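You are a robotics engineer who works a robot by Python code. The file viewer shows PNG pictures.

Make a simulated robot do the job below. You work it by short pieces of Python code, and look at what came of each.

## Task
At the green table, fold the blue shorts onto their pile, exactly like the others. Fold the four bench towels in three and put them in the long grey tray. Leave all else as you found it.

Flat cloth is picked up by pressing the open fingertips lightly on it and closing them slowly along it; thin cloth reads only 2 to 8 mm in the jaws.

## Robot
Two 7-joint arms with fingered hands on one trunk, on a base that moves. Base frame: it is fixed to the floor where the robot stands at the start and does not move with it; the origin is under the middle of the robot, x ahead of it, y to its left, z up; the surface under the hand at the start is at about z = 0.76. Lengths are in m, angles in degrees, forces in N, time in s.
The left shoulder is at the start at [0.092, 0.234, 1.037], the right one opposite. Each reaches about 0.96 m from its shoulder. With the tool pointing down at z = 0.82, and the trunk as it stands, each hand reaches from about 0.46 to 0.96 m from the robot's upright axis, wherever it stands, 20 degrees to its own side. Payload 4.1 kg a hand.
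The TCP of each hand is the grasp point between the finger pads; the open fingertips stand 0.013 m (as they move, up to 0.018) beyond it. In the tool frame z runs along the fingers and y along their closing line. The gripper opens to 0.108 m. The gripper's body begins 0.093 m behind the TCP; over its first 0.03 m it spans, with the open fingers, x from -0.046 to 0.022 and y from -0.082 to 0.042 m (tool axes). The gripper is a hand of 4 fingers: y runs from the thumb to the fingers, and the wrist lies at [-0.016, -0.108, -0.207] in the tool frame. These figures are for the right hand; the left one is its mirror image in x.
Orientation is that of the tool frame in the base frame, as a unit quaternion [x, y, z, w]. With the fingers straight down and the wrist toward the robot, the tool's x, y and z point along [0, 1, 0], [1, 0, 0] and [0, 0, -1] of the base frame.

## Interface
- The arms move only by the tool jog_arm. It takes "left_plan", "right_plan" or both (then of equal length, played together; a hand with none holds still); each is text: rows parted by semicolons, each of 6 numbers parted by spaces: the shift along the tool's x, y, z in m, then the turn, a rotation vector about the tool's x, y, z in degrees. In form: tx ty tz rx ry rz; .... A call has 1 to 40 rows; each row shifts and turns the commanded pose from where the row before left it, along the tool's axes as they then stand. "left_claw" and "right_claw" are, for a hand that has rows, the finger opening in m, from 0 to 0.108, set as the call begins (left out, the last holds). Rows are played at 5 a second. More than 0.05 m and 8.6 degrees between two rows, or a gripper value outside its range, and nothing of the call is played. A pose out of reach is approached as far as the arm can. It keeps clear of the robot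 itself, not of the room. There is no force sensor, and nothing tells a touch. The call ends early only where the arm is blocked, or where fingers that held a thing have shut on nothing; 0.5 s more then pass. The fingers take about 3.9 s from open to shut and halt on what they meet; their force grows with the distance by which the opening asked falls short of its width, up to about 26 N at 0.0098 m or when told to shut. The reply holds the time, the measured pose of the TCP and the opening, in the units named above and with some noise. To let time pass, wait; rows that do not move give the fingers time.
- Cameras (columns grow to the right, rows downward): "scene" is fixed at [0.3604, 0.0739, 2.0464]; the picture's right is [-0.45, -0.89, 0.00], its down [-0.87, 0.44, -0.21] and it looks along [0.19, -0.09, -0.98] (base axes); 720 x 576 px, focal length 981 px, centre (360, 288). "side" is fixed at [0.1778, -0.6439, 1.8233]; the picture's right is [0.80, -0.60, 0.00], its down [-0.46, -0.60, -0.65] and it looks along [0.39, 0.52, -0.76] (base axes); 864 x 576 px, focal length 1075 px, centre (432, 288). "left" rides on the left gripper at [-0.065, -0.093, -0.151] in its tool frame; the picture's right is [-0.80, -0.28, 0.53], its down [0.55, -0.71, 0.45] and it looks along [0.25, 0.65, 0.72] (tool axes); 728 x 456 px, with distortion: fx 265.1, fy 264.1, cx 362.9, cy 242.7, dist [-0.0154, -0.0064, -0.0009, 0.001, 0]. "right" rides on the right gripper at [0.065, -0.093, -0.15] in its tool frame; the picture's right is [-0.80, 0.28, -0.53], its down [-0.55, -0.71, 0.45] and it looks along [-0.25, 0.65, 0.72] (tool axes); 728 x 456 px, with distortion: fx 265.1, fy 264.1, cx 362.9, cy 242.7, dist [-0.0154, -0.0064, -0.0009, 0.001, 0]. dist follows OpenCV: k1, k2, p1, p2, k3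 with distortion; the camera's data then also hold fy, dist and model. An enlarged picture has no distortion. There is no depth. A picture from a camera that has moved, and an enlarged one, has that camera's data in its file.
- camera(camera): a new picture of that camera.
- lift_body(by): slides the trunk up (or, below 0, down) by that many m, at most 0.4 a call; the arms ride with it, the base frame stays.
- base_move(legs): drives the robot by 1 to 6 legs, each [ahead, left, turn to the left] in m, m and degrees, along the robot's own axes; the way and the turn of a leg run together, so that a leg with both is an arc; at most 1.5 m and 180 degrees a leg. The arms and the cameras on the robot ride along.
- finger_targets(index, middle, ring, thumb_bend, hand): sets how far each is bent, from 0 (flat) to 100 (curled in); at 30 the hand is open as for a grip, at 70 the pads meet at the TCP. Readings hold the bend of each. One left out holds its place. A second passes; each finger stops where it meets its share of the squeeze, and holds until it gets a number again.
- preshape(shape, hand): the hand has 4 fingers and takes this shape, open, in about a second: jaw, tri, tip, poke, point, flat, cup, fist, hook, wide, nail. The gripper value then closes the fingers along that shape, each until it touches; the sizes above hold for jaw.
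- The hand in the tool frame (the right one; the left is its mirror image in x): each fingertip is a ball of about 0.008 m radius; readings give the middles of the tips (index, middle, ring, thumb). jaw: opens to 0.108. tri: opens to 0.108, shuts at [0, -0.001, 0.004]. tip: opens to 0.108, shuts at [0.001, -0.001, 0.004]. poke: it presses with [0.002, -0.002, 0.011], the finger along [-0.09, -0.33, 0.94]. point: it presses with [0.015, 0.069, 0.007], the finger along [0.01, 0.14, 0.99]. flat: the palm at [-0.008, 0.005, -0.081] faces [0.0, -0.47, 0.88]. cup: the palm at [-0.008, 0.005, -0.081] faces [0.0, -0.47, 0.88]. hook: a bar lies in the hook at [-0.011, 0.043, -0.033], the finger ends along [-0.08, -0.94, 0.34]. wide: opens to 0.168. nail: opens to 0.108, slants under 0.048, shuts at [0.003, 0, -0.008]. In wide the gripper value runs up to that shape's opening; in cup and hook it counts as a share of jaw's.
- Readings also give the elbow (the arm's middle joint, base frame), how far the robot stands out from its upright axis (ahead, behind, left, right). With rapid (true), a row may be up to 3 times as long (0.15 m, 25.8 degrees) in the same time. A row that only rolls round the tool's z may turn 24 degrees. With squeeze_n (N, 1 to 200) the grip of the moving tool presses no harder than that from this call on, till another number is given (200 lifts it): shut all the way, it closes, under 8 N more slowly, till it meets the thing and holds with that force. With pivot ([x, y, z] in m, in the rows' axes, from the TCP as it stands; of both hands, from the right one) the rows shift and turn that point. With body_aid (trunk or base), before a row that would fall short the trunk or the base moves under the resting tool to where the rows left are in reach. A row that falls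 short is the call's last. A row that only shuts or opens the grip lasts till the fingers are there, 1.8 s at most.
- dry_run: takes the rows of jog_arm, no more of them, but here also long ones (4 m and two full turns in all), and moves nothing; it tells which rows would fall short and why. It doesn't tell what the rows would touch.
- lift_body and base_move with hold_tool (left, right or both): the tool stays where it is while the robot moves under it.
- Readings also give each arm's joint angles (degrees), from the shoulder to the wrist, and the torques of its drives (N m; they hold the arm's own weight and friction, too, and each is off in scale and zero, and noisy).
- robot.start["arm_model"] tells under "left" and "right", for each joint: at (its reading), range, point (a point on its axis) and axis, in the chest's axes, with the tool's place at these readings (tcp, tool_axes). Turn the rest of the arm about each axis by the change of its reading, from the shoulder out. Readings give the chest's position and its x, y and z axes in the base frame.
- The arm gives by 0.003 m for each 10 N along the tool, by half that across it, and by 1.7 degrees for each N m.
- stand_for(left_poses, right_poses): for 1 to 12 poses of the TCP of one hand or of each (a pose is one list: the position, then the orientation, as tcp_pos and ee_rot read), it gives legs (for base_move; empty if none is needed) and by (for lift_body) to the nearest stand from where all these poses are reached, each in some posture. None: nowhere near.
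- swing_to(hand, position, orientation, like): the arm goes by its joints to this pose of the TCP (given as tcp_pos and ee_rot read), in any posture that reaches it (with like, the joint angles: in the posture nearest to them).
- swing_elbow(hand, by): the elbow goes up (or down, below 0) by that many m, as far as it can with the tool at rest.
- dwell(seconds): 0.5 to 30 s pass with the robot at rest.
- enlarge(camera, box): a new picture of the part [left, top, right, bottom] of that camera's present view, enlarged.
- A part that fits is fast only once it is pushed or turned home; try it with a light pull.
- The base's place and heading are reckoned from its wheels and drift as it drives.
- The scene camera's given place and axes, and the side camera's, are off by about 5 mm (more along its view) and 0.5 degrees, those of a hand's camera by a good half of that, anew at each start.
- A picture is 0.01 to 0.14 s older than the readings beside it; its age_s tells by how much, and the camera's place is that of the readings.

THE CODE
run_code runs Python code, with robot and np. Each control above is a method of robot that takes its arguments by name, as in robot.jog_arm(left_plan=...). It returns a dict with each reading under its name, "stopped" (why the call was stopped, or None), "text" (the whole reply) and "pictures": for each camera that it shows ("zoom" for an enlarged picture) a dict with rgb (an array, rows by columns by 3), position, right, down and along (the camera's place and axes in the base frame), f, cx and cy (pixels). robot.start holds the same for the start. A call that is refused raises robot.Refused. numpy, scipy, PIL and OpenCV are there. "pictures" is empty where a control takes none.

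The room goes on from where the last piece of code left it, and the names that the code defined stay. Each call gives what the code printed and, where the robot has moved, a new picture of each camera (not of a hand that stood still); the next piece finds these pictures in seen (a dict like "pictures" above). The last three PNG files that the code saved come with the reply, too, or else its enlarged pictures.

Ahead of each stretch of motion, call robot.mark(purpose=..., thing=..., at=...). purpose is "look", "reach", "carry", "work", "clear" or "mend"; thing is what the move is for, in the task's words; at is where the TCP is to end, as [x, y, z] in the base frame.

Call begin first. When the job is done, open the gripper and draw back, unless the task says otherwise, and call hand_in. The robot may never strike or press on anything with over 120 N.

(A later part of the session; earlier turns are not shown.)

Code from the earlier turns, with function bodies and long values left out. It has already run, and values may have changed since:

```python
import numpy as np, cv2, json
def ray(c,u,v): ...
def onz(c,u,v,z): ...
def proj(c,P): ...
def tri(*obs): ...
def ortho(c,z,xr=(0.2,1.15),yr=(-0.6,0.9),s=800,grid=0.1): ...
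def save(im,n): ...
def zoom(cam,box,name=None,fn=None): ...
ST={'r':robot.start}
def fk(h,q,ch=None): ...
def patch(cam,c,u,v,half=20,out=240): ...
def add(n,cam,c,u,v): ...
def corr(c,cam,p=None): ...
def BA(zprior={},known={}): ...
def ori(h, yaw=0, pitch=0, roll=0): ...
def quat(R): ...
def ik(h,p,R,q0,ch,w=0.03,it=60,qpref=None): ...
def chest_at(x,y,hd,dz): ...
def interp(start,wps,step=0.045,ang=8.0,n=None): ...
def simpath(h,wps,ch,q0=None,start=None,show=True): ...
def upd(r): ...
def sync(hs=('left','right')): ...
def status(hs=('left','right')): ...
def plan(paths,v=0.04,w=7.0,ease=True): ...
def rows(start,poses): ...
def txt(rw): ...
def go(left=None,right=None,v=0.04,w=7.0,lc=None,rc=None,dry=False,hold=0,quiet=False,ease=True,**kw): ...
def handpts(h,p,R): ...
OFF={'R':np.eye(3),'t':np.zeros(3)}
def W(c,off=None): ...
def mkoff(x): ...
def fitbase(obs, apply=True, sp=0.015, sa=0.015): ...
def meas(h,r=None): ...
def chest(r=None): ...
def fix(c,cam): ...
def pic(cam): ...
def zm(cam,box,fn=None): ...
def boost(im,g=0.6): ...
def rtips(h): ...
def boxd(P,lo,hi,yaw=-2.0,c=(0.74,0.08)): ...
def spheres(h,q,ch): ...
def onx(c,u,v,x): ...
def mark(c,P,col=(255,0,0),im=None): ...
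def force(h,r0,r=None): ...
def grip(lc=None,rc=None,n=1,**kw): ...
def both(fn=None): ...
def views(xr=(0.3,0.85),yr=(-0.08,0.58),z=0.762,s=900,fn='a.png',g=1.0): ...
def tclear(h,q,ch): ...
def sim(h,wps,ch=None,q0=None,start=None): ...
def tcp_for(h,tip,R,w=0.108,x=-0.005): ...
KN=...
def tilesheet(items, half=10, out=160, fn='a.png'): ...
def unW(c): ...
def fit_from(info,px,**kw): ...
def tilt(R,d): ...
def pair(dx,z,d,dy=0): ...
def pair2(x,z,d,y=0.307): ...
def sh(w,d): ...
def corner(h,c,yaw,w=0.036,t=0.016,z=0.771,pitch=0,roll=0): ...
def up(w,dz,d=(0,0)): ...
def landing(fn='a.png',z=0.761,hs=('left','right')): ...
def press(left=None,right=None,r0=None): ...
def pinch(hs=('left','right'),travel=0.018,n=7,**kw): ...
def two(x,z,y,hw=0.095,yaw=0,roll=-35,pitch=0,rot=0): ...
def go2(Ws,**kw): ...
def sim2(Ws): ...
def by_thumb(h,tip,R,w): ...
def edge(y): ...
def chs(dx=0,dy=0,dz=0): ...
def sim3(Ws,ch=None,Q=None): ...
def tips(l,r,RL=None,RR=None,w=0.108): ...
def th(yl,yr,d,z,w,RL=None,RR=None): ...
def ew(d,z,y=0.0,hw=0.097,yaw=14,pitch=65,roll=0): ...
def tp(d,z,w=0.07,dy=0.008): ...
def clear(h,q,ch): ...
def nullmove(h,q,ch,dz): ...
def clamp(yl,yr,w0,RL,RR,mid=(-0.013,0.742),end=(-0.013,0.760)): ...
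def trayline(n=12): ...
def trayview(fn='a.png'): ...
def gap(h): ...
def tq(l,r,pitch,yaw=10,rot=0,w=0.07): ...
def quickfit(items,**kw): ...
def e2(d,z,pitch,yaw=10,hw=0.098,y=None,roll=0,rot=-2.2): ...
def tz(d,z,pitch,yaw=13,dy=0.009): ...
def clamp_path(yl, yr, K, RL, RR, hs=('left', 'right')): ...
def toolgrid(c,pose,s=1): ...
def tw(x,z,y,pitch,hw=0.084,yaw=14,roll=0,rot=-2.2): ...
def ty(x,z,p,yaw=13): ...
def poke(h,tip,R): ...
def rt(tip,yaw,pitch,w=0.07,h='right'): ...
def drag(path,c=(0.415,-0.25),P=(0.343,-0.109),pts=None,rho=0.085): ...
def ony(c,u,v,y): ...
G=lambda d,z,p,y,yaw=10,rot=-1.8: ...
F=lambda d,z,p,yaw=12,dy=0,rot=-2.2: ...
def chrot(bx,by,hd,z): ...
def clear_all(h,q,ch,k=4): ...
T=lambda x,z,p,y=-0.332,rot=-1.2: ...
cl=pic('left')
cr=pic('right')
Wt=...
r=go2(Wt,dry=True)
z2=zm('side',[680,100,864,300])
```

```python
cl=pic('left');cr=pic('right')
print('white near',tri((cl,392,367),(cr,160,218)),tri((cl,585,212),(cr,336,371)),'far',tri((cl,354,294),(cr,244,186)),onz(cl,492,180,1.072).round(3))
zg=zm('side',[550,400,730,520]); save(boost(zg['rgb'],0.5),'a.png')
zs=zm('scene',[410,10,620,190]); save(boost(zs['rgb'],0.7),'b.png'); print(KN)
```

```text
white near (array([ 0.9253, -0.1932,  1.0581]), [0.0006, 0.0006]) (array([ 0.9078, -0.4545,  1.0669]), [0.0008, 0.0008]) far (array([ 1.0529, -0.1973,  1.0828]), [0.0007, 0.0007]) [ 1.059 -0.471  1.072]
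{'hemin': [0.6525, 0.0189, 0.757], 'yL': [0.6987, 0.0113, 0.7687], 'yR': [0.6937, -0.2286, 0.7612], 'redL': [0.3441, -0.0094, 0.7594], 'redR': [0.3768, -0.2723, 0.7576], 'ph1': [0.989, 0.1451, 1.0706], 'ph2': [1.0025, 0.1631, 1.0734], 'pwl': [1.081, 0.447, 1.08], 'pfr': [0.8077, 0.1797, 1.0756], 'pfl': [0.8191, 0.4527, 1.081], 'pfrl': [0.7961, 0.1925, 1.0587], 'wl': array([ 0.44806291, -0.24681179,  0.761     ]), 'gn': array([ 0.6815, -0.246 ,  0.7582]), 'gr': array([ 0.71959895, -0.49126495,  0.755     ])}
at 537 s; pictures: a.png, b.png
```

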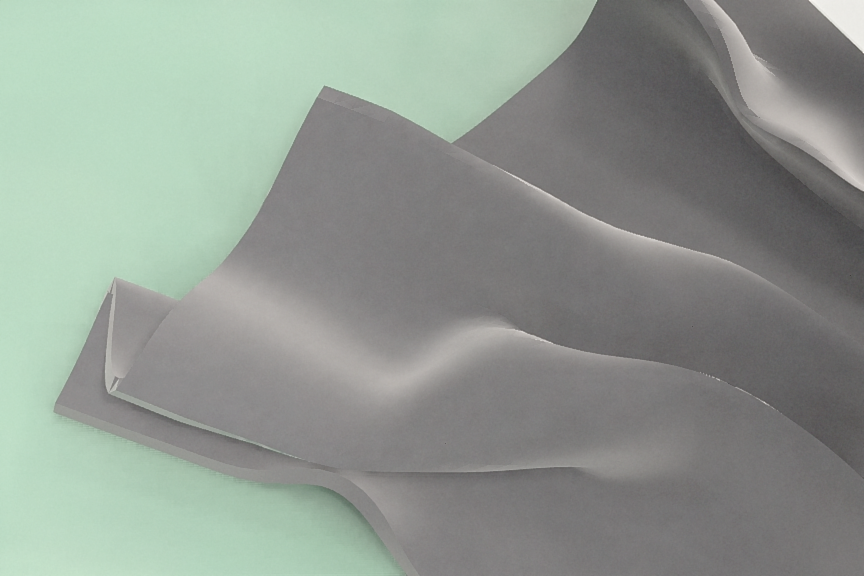

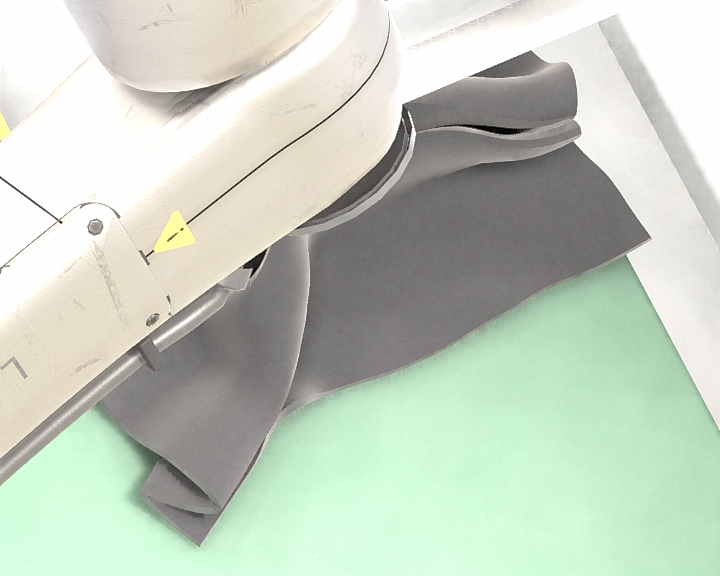

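```python
print('corner',tri((zg,55,408),(zs,200,546)),'pleat near end',tri((zg,110,392),(zs,220,512)),'pleat low fold',tri((zg,115,278),(zs,142,493)),'edge bump',tri((zg,335,480),(zs,288,412)))
print([onz(zs,*p,0.761).round(3) for p in [(235,500),(265,445),(330,397),(420,366),(520,305),(627,255),(652,238),(578,145)]])
RLp=ori('left',-12,22,0); RRp=ori('right',4,-6,0)
Wg=[(poke('left',(0.60,-0.24,0.90),RLp),rt((0.64,-0.42,0.90),6,0)),(poke('left',(0.688,-0.252,0.768),RLp),rt((0.748,-0.44,0.768),4,-6)),
    (poke('left',(0.50,-0.15,0.768),RLp),rt((0.527,-0.337,0.768),8,-6))]
for b in ((-0.125,-0.27,1.17),(-0.10,-0.25,1.17),(-0.125,-0.27,1.10)):
    print(b); sim3(Wg,ch=chrot(b[0],b[1],0,b[2]))
```

```text
corner (array([ 0.6809, -0.2456,  0.7582]), [0.0001, 0.0001]) pleat near end (array([ 0.6864, -0.2562,  0.7745]), [0.0, 0.0]) pleat low fold (array([ 0.7105, -0.2318,  0.7691]), [0.0003, 0.0003]) edge bump (array([ 0.7136, -0.3039,  0.7725]), [0.0002, 0.0002])
[array([ 0.692, -0.268,  0.761]), array([ 0.708, -0.291,  0.761]), array([ 0.715, -0.327,  0.761]), array([ 0.71 , -0.369,  0.761]), array([ 0.716, -0.422,  0.761]), array([ 0.715, -0.475,  0.761]), array([ 0.717, -0.489,  0.761]), array([ 0.77 , -0.481,  0.761])]
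(-0.125, -0.27, 1.17)
l [ 0.596 -0.236  0.902] e0.000 [ 52  32 -62 102   7 -67  70] elb [0.26 0.11 0.99] wr [ 0.43 -0.18  1.05] shelf (0.044, 14) table (0.173, 4)
l [ 0.684 -0.248  0.77 ] e0.000 [ 51  20 -65  66  -1 -42  73] elb [0.26 0.03 0.96] wr [ 0.51 -0.2   0.92] shelf (0.087, 14) table (0.039, 2)
l [ 0.496 -0.146  0.77 ] e0.000 [ 31  42 -64 110 -12 -57  76] elb [0.14 0.19 0.92] wr [ 0.33 -0.09  0.92] shelf (0.15, 18) table (0.039, 2)
r [ 0.597 -0.424  0.904] e0.000 [ 67  52 -73 103  45 -66  69] elb [ 0.28 -0.72  1.12] wr [ 0.49 -0.45  1.11] shelf (0.045, 13) table (0.245, 2)
r [ 0.706 -0.443  0.776] e0.000 [ 67  32 -77  58  57 -50  48] elb [ 0.32 -0.6   1.07] wr [ 0.62 -0.47  0.99] shelf (0.03, 0) table (0.123, 17)
r [ 0.485 -0.343  0.776] e0.000 [ 57  42 -80 110  32 -72  82] elb [ 0.27 -0.68  1.04] wr [ 0.4  -0.37  0.99] shelf (0.045, 0) table (0.123, 17)
(-0.1, -0.25, 1.17)
l [ 0.596 -0.236  0.902] e0.000 [ 52  31 -63 106   5 -72  71] elb [0.29 0.12 0.98] wr [ 0.43 -0.18  1.05] shelf (0.024, 14) table (0.158, 4)
l [ 0.684 -0.248  0.77 ] e0.000 [ 50  20 -67  71  -3 -46  75] elb [0.28 0.05 0.95] wr [ 0.51 -0.2   0.92] shelf (0.087, 14) table (0.038, 2)
l [ 0.496 -0.146  0.77 ] e0.000 [ 30  41 -67 113 -14 -62  78] elb [0.17 0.2  0.92] wr [ 0.33 -0.09  0.92] shelf (0.15, 18) table (0.038, 2)
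r [ 0.597 -0.424  0.904] e0.000 [ 65  56 -72 109  44 -66  71] elb [ 0.28 -0.72  1.13] wr [ 0.49 -0.45  1.11] shelf (0.026, 13) table (0.242, 2)
r [ 0.706 -0.443  0.776] e0.000 [ 65  38 -77  68  54 -51  53] elb [ 0.33 -0.63  1.07] wr [ 0.62 -0.47  0.99] shelf (0.03, 0) table (0.123, 17)
r [ 0.485 -0.343  0.776] e0.000 [ 55  46 -79 116  30 -73  83] elb [ 0.28 -0.69  1.04] wr [ 0.4  -0.37  0.99] shelf (0.044, 0) table (0.123, 17)
(-0.125, -0.27, 1.1)
l [ 0.596 -0.236  0.902] e0.000 [ 58  34 -58 107  15 -73  67] elb [0.28 0.11 0.96] wr [ 0.43 -0.18  1.05] shelf (0.071, 14) table (0.131, 4)
l [ 0.684 -0.248  0.77 ] e0.000 [ 55  24 -63  76   7 -50  68] elb [0.28 0.05 0.91] wr [ 0.51 -0.2   0.92] shelf (0.087, 14) table (0.041, 2)
l [ 0.496 -0.146  0.77 ] e0.000 [ 35  45 -62 119  -4 -65  72] elb [0.16 0.2  0.88] wr [ 0.33 -0.09  0.92] shelf (0.15, 18) table (0.04, 2)
r [ 0.597 -0.424  0.904] e0.000 [ 73  54 -71 106  53 -70  68] elb [ 0.28 -0.72  1.1 ] wr [ 0.49 -0.45  1.11] shelf (0.065, 18) table (0.19, 2)
r [ 0.706 -0.443  0.776] e0.000 [ 72  37 -76  66  60 -56  49] elb [ 0.32 -0.62  1.04] wr [ 0.62 -0.47  0.99] shelf (0.03, 0) table (0.123, 17)
r [ 0.485 -0.343  0.776] e0.000 [ 64  46 -78 116  40 -76  82] elb [ 0.28 -0.69  1.02] wr [ 0.4  -0.37  0.99] shelf (0.045, 0) table (0.123, 17)
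at 537 s; pictures: none, as the robot has not moved
```

```python
robot.mark(purpose='reach',thing='grey towel, near edge',at=[0.73,-0.258,0.786])
r=upd(robot.base_move(legs=[[-0.242,-0.088,0]])); sync(); status()
RLt=ori('left',-12,22,0)
Wh=[(((0.60,-0.24,1.13),RLt),((0.585,-0.42,1.125),ori('right',6,5,0)))]
Wh=[tuple((np.array(p),R) for p,R in Wh[0])]
sim3(Wh)
go2(Wh,v=0.025,lc=0.07,rc=0.07)
```

```text
left [ 0.6281 -0.3296  1.1947] d [0. 0. 0.] 0.0deg w 0.0414 q [63, 23, -62, 95, 14, -70, 67] elb [0.308, 0.027, 1.263]
right [ 0.6247 -0.4986  1.195 ] d [0. 0. 0.] 0.0deg w 0.041 q [56, 64, -66, 110, 23, -47, 71] elb [0.198, -0.799, 1.351]
t 539.9 base [-0.1311, -0.2709, -0.1] chest [-0.1234, -0.2709, 1.4025] stopped None
l [ 0.6  -0.24  1.13] e0.000 [ 52  32 -62 103   6 -68  70] elb [0.27 0.11 1.22] wr [ 0.43 -0.19  1.28] shelf (0.071, 12) table (0.392, 4)
r [ 0.585 -0.42   1.125] e0.000 [ 62  52 -72 109  34 -67  75] elb [ 0.27 -0.73  1.33] wr [ 0.46 -0.45  1.32] shelf (0.057, 12) table (0.456, 2)
left [ 0.6003 -0.239   1.1302] d [0.3 1.  0.2] 0.4deg w 0.0682 q [52, 33, -62, 104, 6, -68, 70] elb [0.262, 0.104, 1.219]
right [ 0.585  -0.4192  1.1254] d [0.  0.8 0.4] 0.3deg w 0.0688 q [61, 52, -71, 110, 34, -67, 75] elb [0.253, -0.737, 1.329]
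t 542.0 base [-0.1309, -0.2708, 0.0] chest [-0.1231, -0.2694, 1.4019] stopped None
at 542 s; pictures: scene, right, left, side
```

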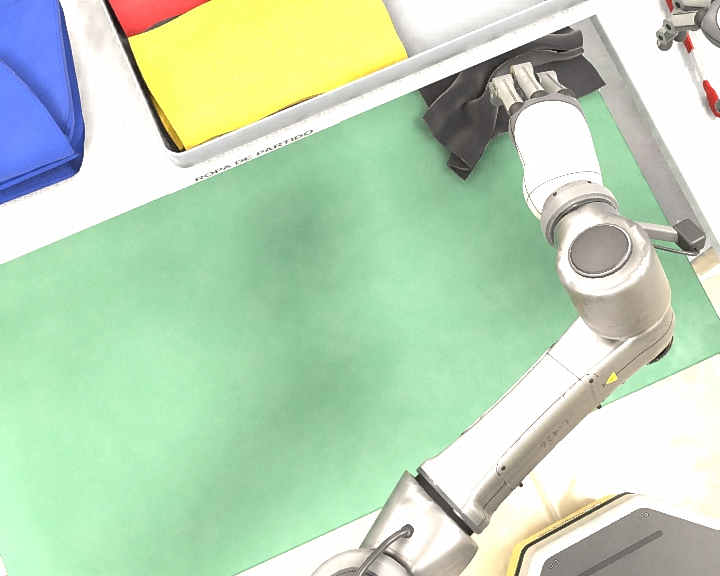

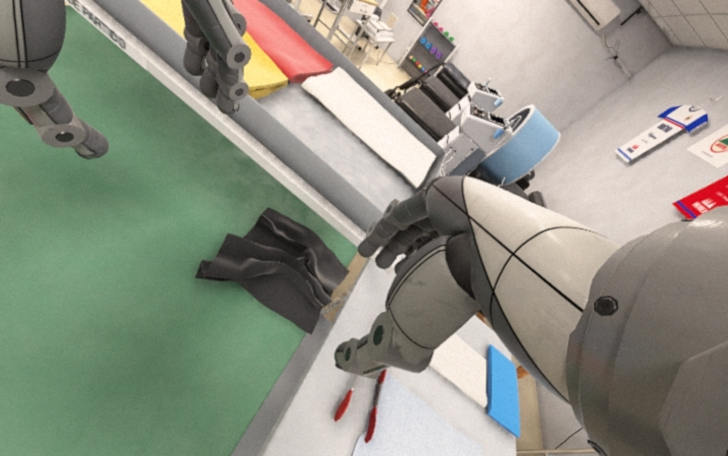

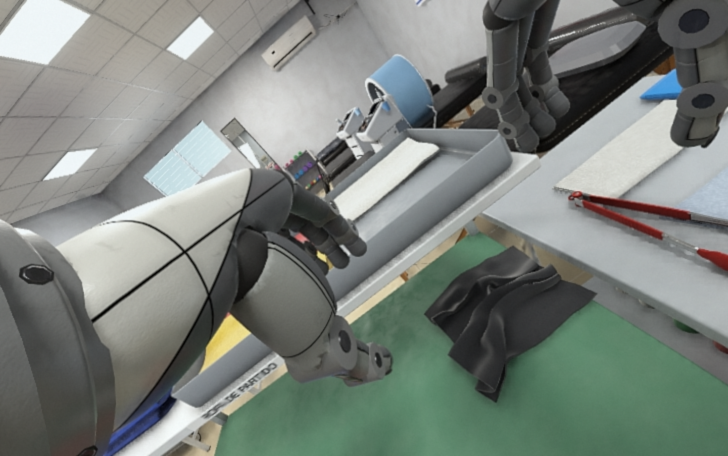

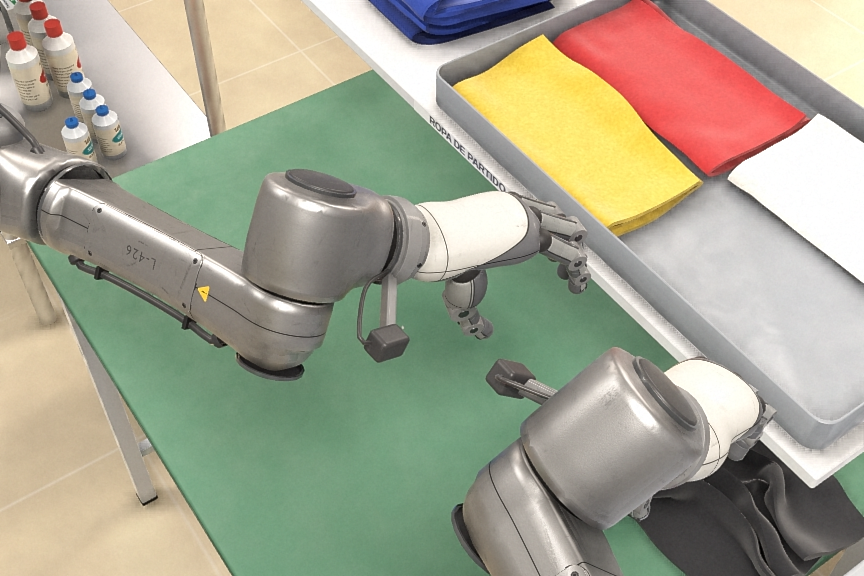

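```python
cl=pic('left');cr=pic('right');sc=pic('scene')
print('tongs',tri((cl,697,251),(cr,351,391)),tri((sc,705,79),(cr,351,391)),tri((sc,716,117),(cr,336,421)))
print('side table edge rays'); 
for z in (0.80,0.84,0.88): print(z,onz(cl,484,213,z).round(3),onz(cl,727,333,z).round(3),onz(cr,265,455,z).round(3),onz(cr,368,262,z).round(3),onz(sc,600,25,z).round(3),onz(sc,712,245,z).round(3))
r=upd(robot.lift_body(by=-0.232)); sync(); status()
```

```text
tongs (array([ 0.6493, -0.5918,  0.8094]), [0.0006, 0.0006]) (array([ 0.6549, -0.5996,  0.7936]), [0.0, 0.0]) (array([ 0.6104, -0.6111,  0.7477]), [0.0023, 0.0023])
side table edge rays
0.8 [ 1.033 -0.529  0.8  ] [ 0.569 -0.505  0.8  ] [ 0.513 -0.503  0.8  ] [ 0.948 -0.521  0.8  ] [ 0.787 -0.507  0.8  ] [ 0.447 -0.485  0.8  ]
0.84 [ 0.979 -0.505  0.84 ] [ 0.558 -0.484  0.84 ] [ 0.509 -0.491  0.84 ] [ 0.907 -0.508  0.84 ] [ 0.773 -0.488  0.84 ] [ 0.445 -0.467  0.84 ]
0.88 [ 0.925 -0.482  0.88 ] [ 0.547 -0.462  0.88 ] [ 0.506 -0.48   0.88 ] [ 0.867 -0.495  0.88 ] [ 0.76 -0.47  0.88] [ 0.442 -0.449  0.88 ]
left [ 0.5996 -0.2393  0.8989] d [0. 0. 0.] 0.0deg w 0.0684 q [52, 33, -62, 104, 6, -68, 70] elb [0.263, 0.104, 0.989]
right [ 0.5852 -0.4197  0.8936] d [0. 0. 0.] 0.0deg w 0.0688 q [62, 53, -72, 110, 34, -67, 75] elb [0.254, -0.737, 1.101]
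t 545.4 base [-0.1309, -0.2708, 0.0] chest [-0.1245, -0.2695, 1.1706] stopped None
at 545 s; pictures: scene, right, left, side
```

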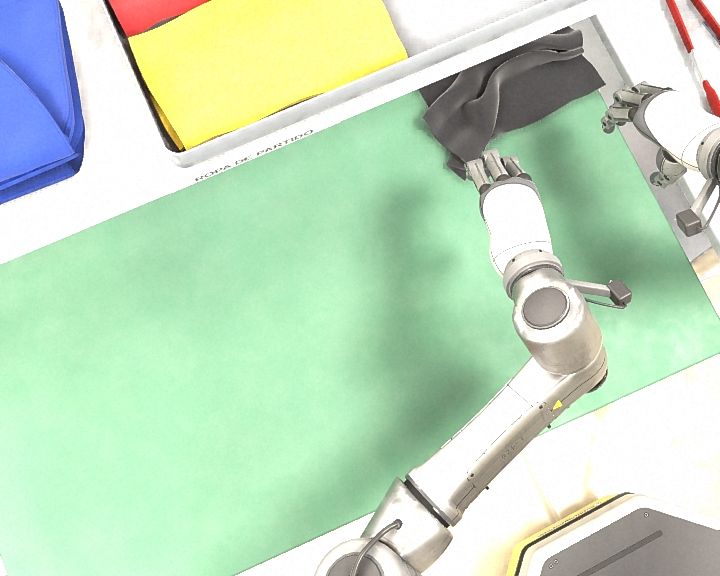

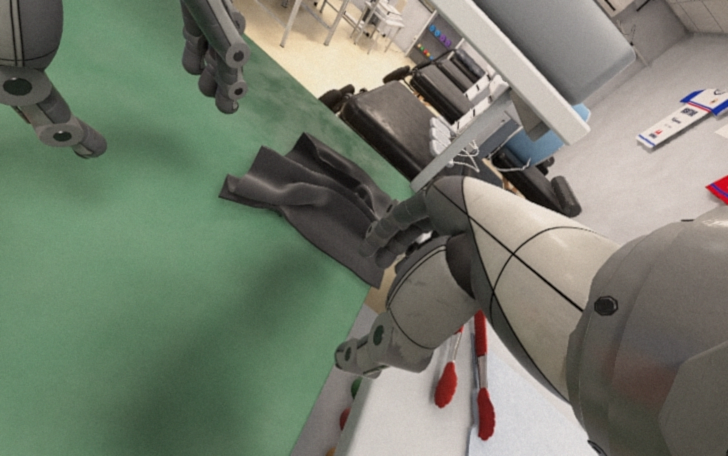

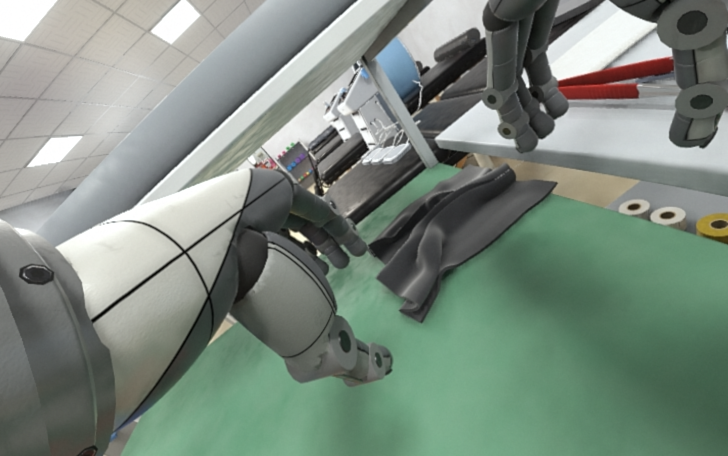

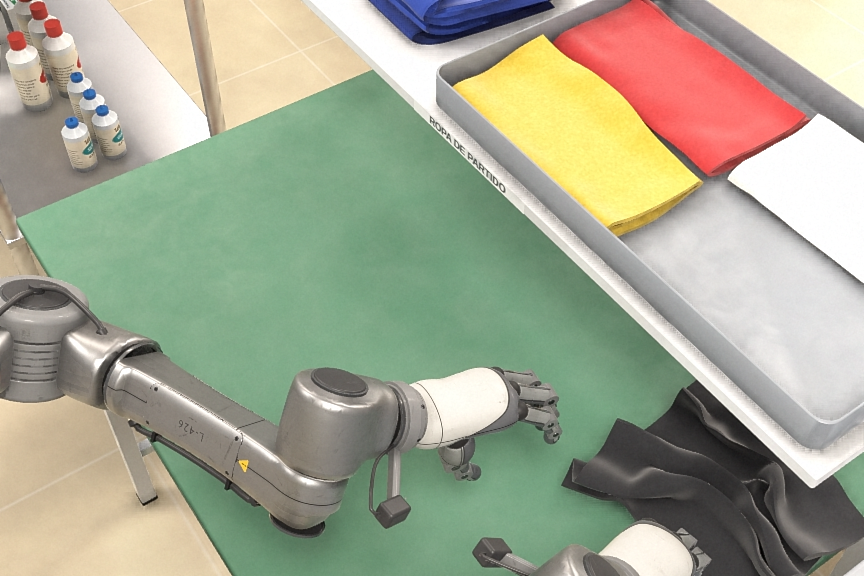

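```python
zl=zm('left',[365,240,475,340]); zr=zm('right',[200,130,320,230]); zl2=zm('left',[490,150,600,230]); zr2=zm('right',[330,240,420,310])
save(boost(zl['rgb'],0.7),'a.png'); save(boost(zr['rgb'],0.7),'b.png'); save(np.hstack([boost(zl2['rgb'],0.7),boost(zr2['rgb'],0.7)]),'c.png'); print(zl['rgb'].shape,zl2['rgb'].shape,zr2['rgb'].shape)
```

```text
(453, 728, 3) (453, 728, 3) (453, 728, 3)
at 545 s; pictures: a.png, b.png, c.png
```

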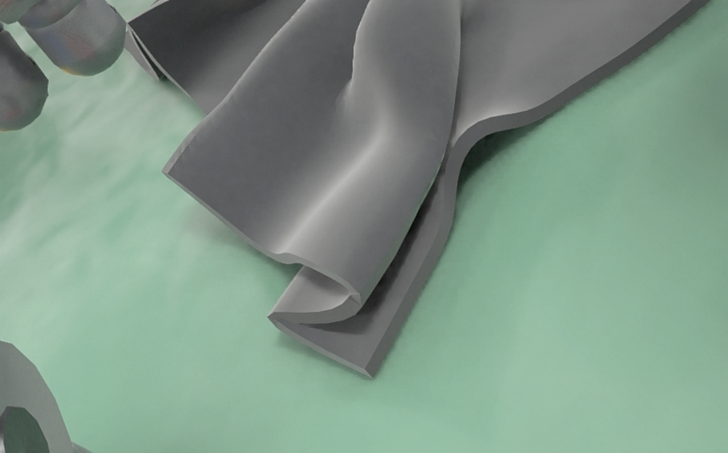

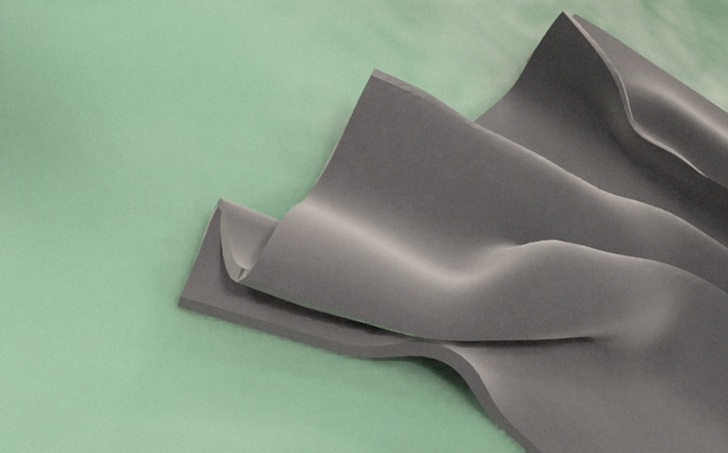

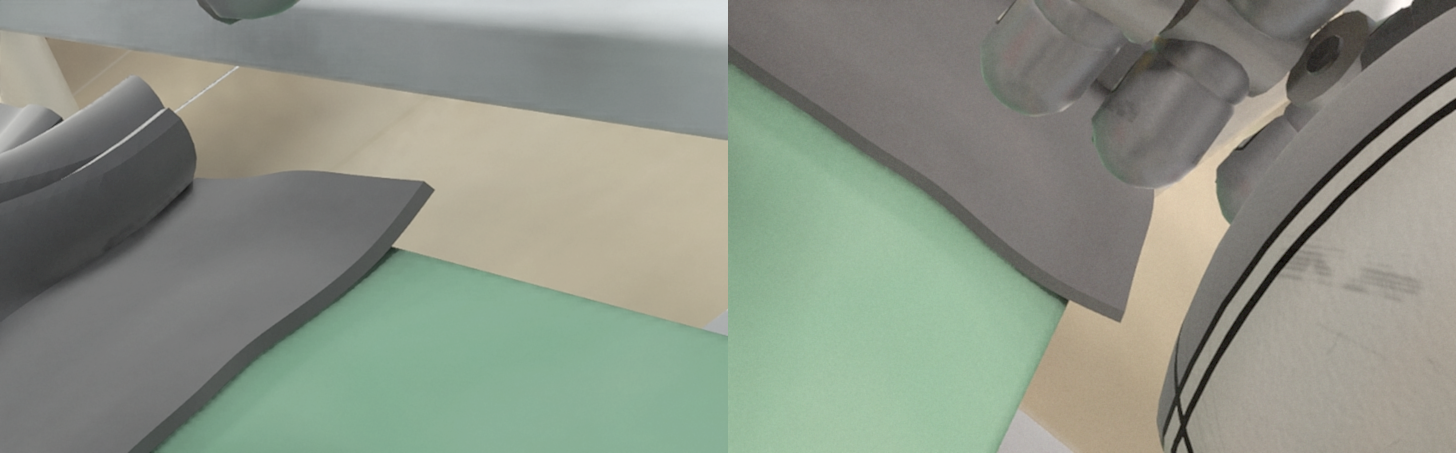

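```python
def rep():
    print('corner top',tri((zl,366,369),(zr,183,295)),'bottom',tri((zl,373,378),(zr,179,305)),'near fold',tri((zl,362,305),(zr,240,282)),'low fold',tri((zl,268,317),(zr,220,199)),'2nd',tri((zl,163,171),(zr,375,70)))
    print('right corner',tri((zl2,423,181),(zr2,1122-728,310)))
rep()
print('fixed: 2nd',tri((zg,324,86),(pic('scene'),423,117)), 'corner top/bottom',onz(zg,58,402,0.762).round(4),onz(zg,54,412,0.758).round(4),onz(zs,200,546,0.760).round(4),'right',onz(zs,652,238,0.762).round(4))
```

```text
corner top (array([ 0.6845, -0.2481,  0.7613]), [0.0001, 0.0001]) bottom (array([ 0.6844, -0.2479,  0.7572]), [0.0001, 0.0001]) near fold (array([ 0.6907, -0.2582,  0.7732]), [0.0002, 0.0002]) low fold (array([ 0.7132, -0.2345,  0.7702]), [0.0004, 0.0004]) 2nd (array([ 0.7812, -0.2325,  0.7869]), [0.0003, 0.0003])
right corner (array([ 0.7132, -0.4863,  0.7722]), [0.0001, 0.0001])
fixed: 2nd (array([ 0.7792, -0.2291,  0.7867]), [0.0008, 0.0008]) corner top/bottom [ 0.6808 -0.2463  0.762 ] [ 0.6802 -0.2462  0.758 ] [ 0.6803 -0.2451  0.76  ] right [ 0.717  -0.4882  0.762 ]
at 545 s; pictures: none, as the robot has not moved
```

```python
OFF['t']=OFF['t']+np.array([-0.004,0.002,0]); sync()
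print(ST['r']['left_fingertips'])
tl=np.array([0.005,-0.0425,0.0028])
def thL(p,R=None):
    R=RLt if R is None else R; return (np.array(p,float)-R@tl,R)
Wg=[(thL((0.625,-0.236,0.815)),rt((0.70,-0.44,0.825),5,-2)),(thL((0.666,-0.242,0.779)),rt((0.741,-0.448,0.79),4,-5))]
Wp=[(thL((0.688,-0.2475,0.7725)),rt((0.744,-0.449,0.776),4,-6)),(thL((0.689,-0.2478,0.767)),rt((0.744,-0.449,0.7675),4,-6))]
sim3(Wg+Wp); r=go2(Wg+Wp,dry=True)
assert 'every row is in reach' in r['text']
go2(Wg,v=[0.022,0.012],w=5); r0=ST['r']
print(rtips('left').round(4))
zr=zm('right',[20,90,220,250]); zl=zm('left',[320,300,480,420])
save(boost(zr['rgb'],0.7),'a.png'); save(boost(zl['rgb'],0.7),'b.png')
```

```text
[[-0.0079, 0.0434, 0.0043], [0.0102, 0.042, 0.0048], [0.0278, 0.0429, 0.0012], [0.0034, -0.0413, 0.0027]]
l [ 0.661 -0.249  0.834] e0.000 [ 53  25 -64  82   4 -53  70] elb [0.27 0.06 0.97] wr [ 0.49 -0.2   0.98] shelf (0.085, 14) table (0.104, 2)
l [ 0.702 -0.255  0.798] e0.000 [ 54  20 -65  66   3 -43  71] elb [0.28 0.03 0.97] wr [ 0.53 -0.2   0.95] shelf (0.098, 18) table (0.068, 2)
l [ 0.724 -0.26   0.791] e0.000 [ 57  16 -65  58   4 -39  70] elb [0.29 0.   0.98] wr [ 0.55 -0.21  0.94] shelf (0.116, 18) table (0.062, 2)
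l [ 0.725 -0.261  0.786] e0.000 [ 56  16 -65  56   4 -38  71] elb [ 0.29 -0.    0.98] wr [ 0.55 -0.21  0.94] shelf (0.125, 18) table (0.056, 2)
r [ 0.657 -0.444  0.83 ] e0.000 [ 65  44 -74  84  47 -56  61] elb [ 0.29 -0.68  1.09] wr [ 0.56 -0.47  1.04] shelf (0.072, 18) table (0.181, 17)
r [ 0.699 -0.451  0.798] e0.000 [ 67  36 -76  66  55 -52  51] elb [ 0.31 -0.63  1.08] wr [ 0.61 -0.47  1.01] shelf (0.037, 0) table (0.146, 17)
r [ 0.702 -0.452  0.784] e0.000 [ 67  35 -76  63  56 -51  49] elb [ 0.32 -0.62  1.07] wr [ 0.62 -0.47  1.  ] shelf (0.033, 0) table (0.131, 17)
r [ 0.702 -0.452  0.776] e0.000 [ 66  34 -76  62  56 -50  49] elb [ 0.31 -0.62  1.07] wr [ 0.62 -0.47  0.99] shelf (0.036, 0) table (0.123, 17)
6 rows every row is in reach
left fingertips at the last pose, as now bent (base frame): [[0.76, -0.288, 0.797], [0.763, -0.27, 0.795], [0.767, -0.252, 0.799], [0.685, -0.259, 0.766]]
right fingertips at the last pose, as now bent (base frame): [[0.737, -0.452, 0.767], [0.738, -0.471, 0.767], [0.74, -0.487, 0.771], [0.653, -0.471, 0.777]]
left [ 0.7025 -0.2552  0.7961] d [-0.  -0.4 -1.4] 0.2deg w 0.0684 q [54, 20, -64, 68, 2, -44, 70] elb [0.277, 0.021, 0.97]
right [ 0.6987 -0.4513  0.7969] d [ 0.1 -0.3 -0.8] 0.2deg w 0.0688 q [67, 37, -76, 68, 54, -53, 52] elb [0.303, -0.643, 1.079]
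t 548.8 base [-0.1309, -0.2708, 0.0] chest [-0.1234, -0.2696, 1.1696] stopped None
[[ 0.7418 -0.2715  0.8084]
 [ 0.7444 -0.2536  0.8074]
 [ 0.7475 -0.2362  0.8111]
 [ 0.6667 -0.2443  0.7781]]
at 549 s; pictures: scene, right, left, side, a.png, b.png
```

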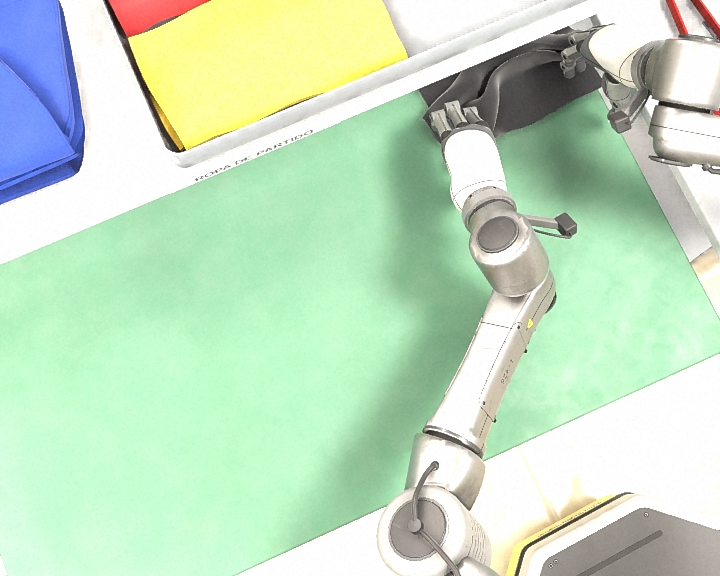

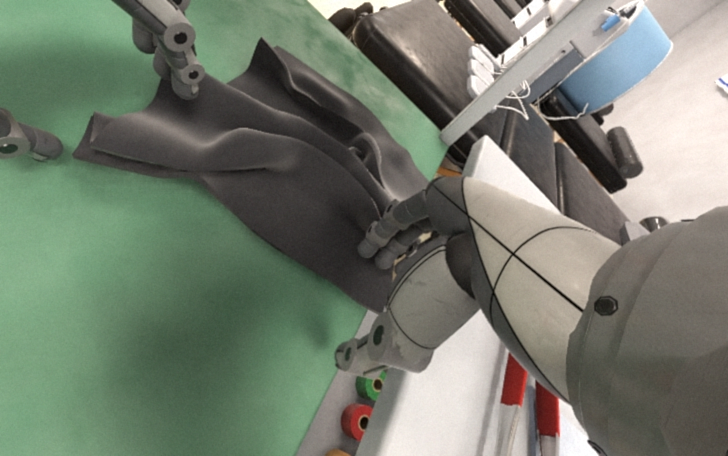

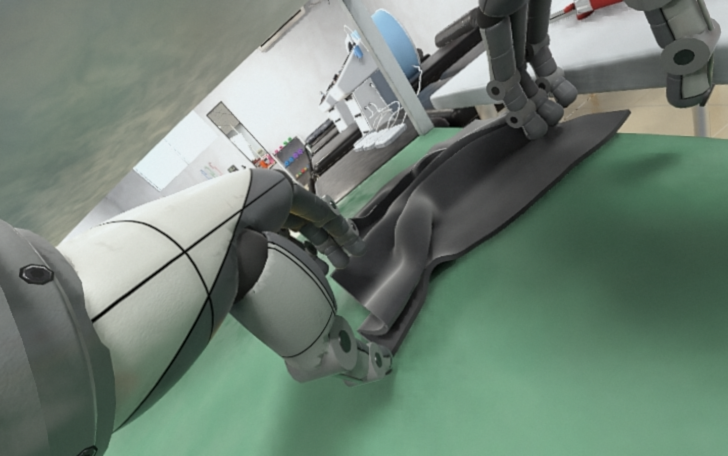

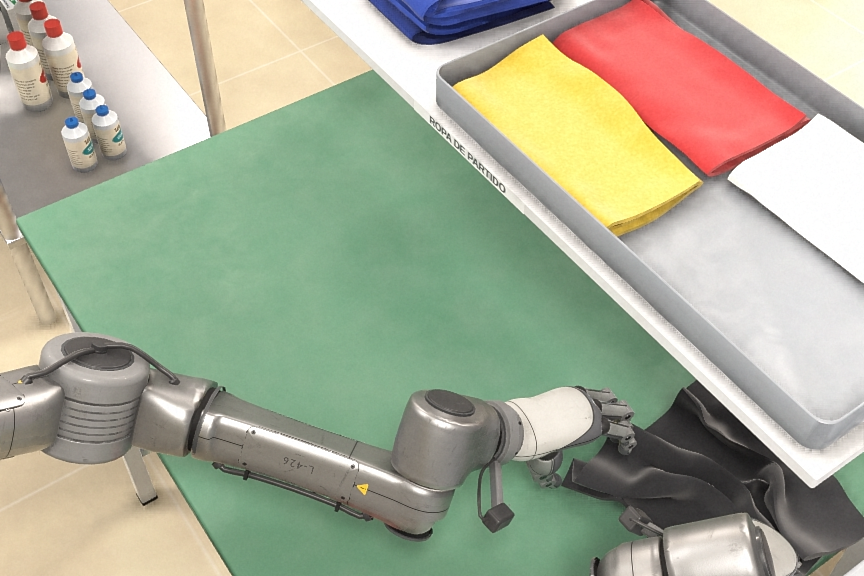

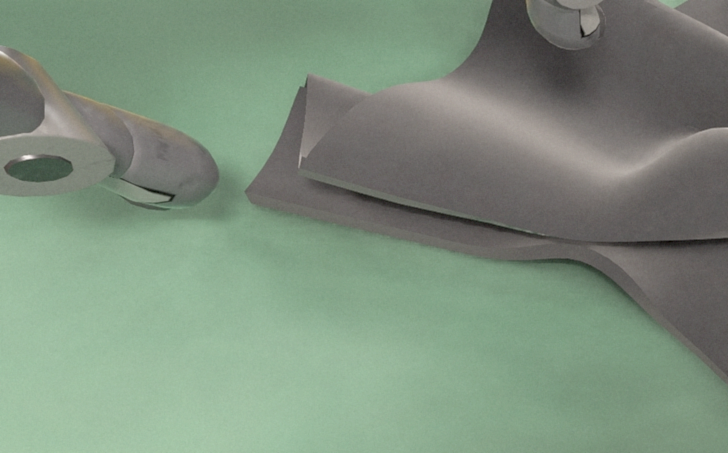

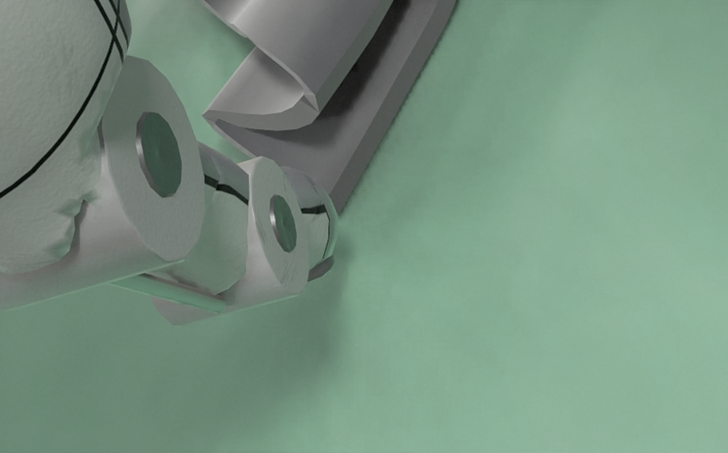

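```python
Wp=[(thL((0.680,-0.2445,0.7745)),rt((0.743,-0.448,0.783),4,-6)),(thL((0.691,-0.2465,0.773)),rt((0.744,-0.448,0.775),4,-6)),(thL((0.692,-0.247,0.7675)),rt((0.744,-0.448,0.7675),4,-6))]
go2(Wp,v=0.006)
print(rtips('left').round(4),rtips('right').round(4),force('left',r0).round(1),force('right',r0).round(1))
zr=zm('right',[20,70,220,230]); zl=zm('left',[320,300,480,420])
save(boost(zr['rgb'],0.7),'a.png'); save(boost(zl['rgb'],0.7),'b.png')
```

```text
left [ 0.7281 -0.2599  0.7886] d [-0.4 -0.1  2.6] 0.1deg w 0.0682 q [56, 16, -64, 57, 4, -38, 69] elb [0.285, -0.009, 0.977]
right [ 0.7022 -0.4514  0.779 ] d [ 0.5 -0.5  3. ] 0.8deg w 0.0688 q [66, 35, -76, 64, 54, -51, 50] elb [0.304, -0.631, 1.069]
t 550.5 base [-0.1309, -0.2708, 0.0] chest [-0.1254, -0.2692, 1.1699] stopped None
[[ 0.7674 -0.2763  0.8008]
 [ 0.7701 -0.2584  0.7998]
 [ 0.7732 -0.2411  0.8035]
 [ 0.6923 -0.2489  0.7707]] [[ 0.7428 -0.4393  0.7704]
 [ 0.7453 -0.459   0.7705]
 [ 0.747  -0.4756  0.7747]
 [ 0.6598 -0.4597  0.7792]] [-5.3  2.6  7.2] [1.5 0.8 3.7]
at 551 s; pictures: scene, right, left, side, a.png, b.png
```

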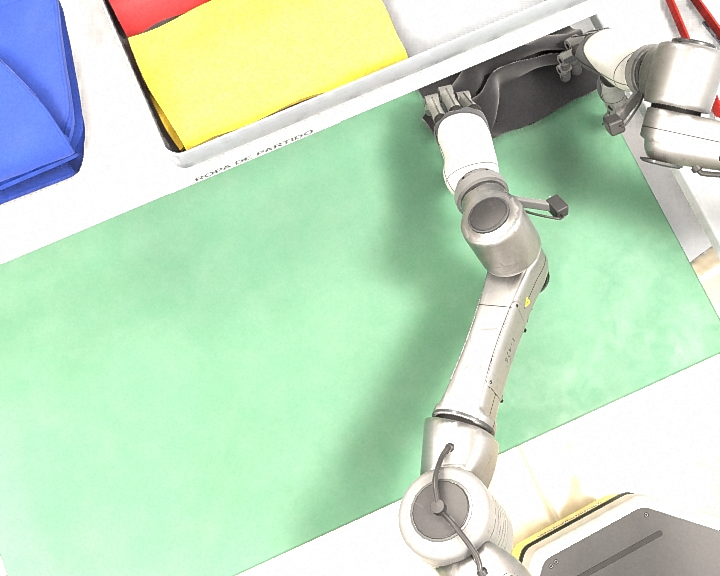

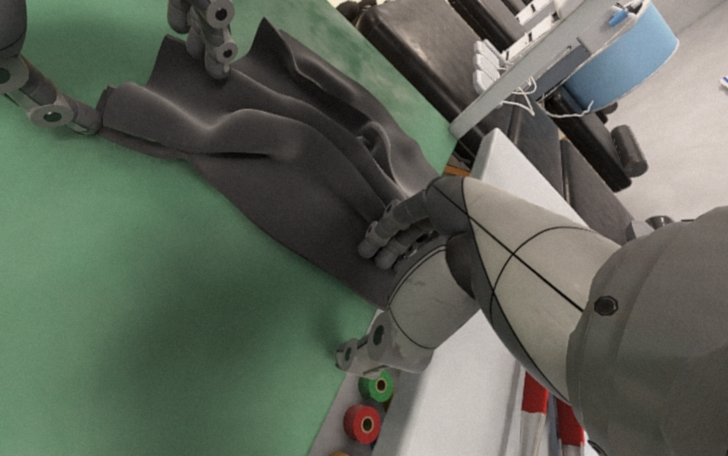

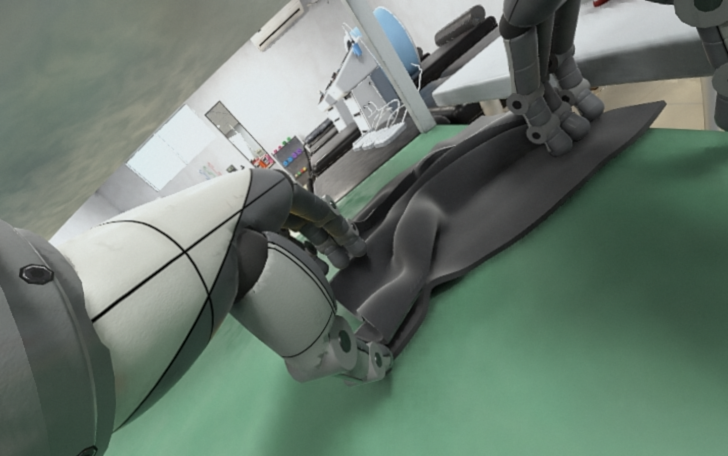

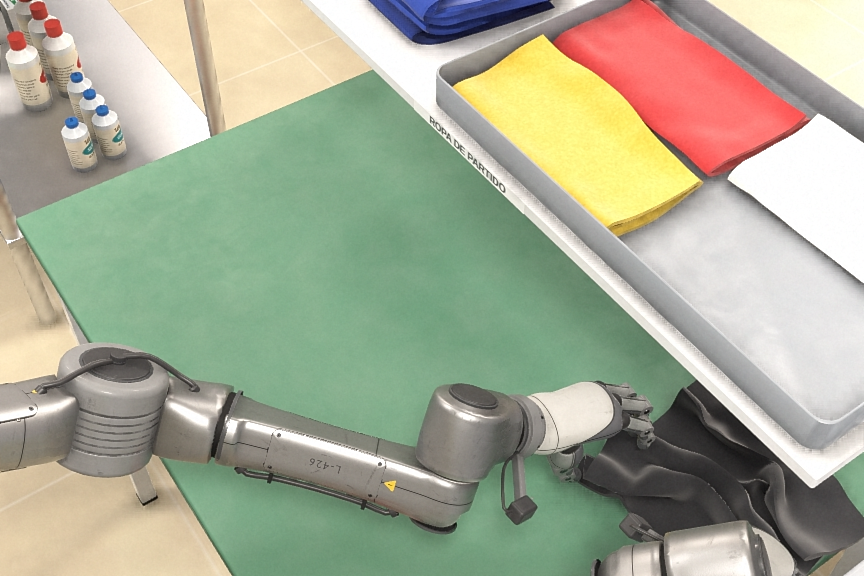

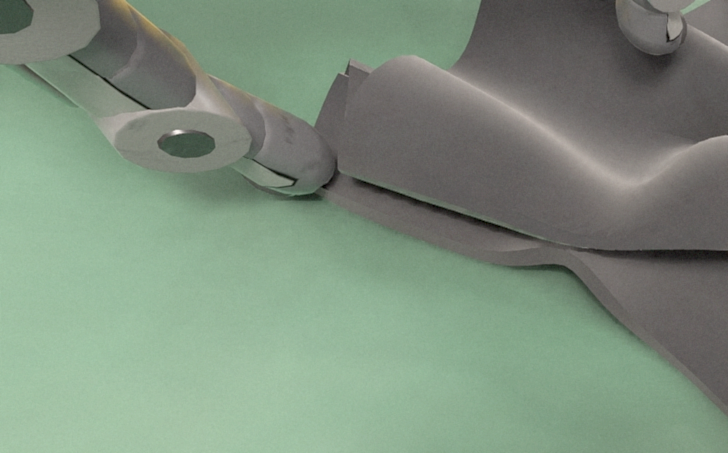

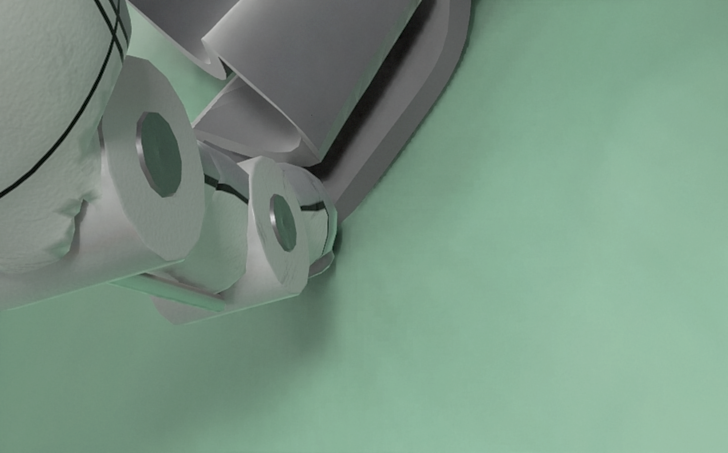

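```python
print([onz(zr,*p,0.7615).round(4) for p in [(322,186),(360,205),(420,232),(316,122),(296,172)]])
print([onz(zl,*p,0.7615).round(4) for p in [(338,212),(380,160),(420,100)]])
print('near fold',tri((zl,320,163),(zr,340,172)))
zg=zm('side',[545,425,665,505]); save(boost(zg['rgb'],0.55),'c.png')
```

```text
[array([ 0.696 , -0.2539,  0.7615]), array([ 0.6975, -0.2613,  0.7615]), array([ 0.7007, -0.273 ,  0.7615]), array([ 0.7084, -0.2398,  0.7615]), array([ 0.6951, -0.2487,  0.7615])]
[array([ 0.6952, -0.2543,  0.7615]), array([ 0.6983, -0.2649,  0.7615]), array([ 0.7032, -0.2761,  0.7615])]
near fold (array([ 0.6984, -0.2576,  0.7688]), [0.0005, 0.0005])
at 551 s; pictures: c.png
```

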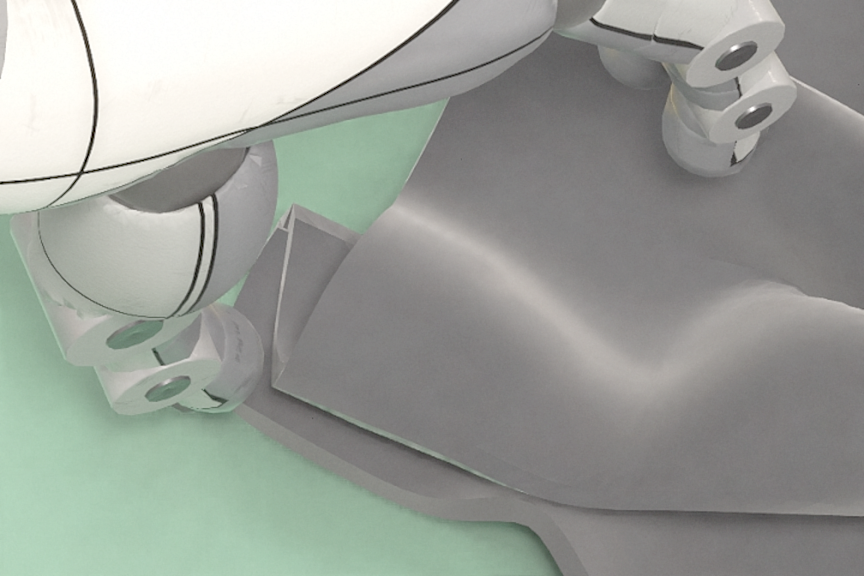

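```python
robot.mark(purpose='work',thing='grey towel, slide it to the table front',at=[0.53,-0.16,0.786])
go2([(thL((0.632,-0.228,0.7675)),rt((0.682,-0.424,0.7675),5,-6))],v=0.009)
print(rtips('left').round(4)[3],rtips('right').round(4)[:2],force('left',r0).round(1),force('right',r0).round(1))
zr=zm('right',[20,70,220,230]); save(boost(zr['rgb'],0.7),'a.png')
```

```text
left [ 0.6686 -0.242   0.7886] d [ 0.1 -1.1  2.6] 0.1deg w 0.0707 q [50, 23, -64, 76, 0, -48, 71] elb [0.259, 0.049, 0.954]
right [ 0.6406 -0.4283  0.7789] d [ 0.8 -0.6  2.9] 0.7deg w 0.0688 q [62, 41, -76, 82, 46, -56, 62] elb [0.284, -0.673, 1.064]
t 552.8 base [-0.1309, -0.2708, 0.0] chest [-0.1254, -0.2696, 1.1703] stopped None
[ 0.6328 -0.231   0.7707] [[ 0.681  -0.4155  0.7703]
 [ 0.6826 -0.4335  0.7715]] [ 8.3 -4.4  5.8] [8.3 0.1 1.2]
at 553 s; pictures: scene, right, left, side, a.png
```

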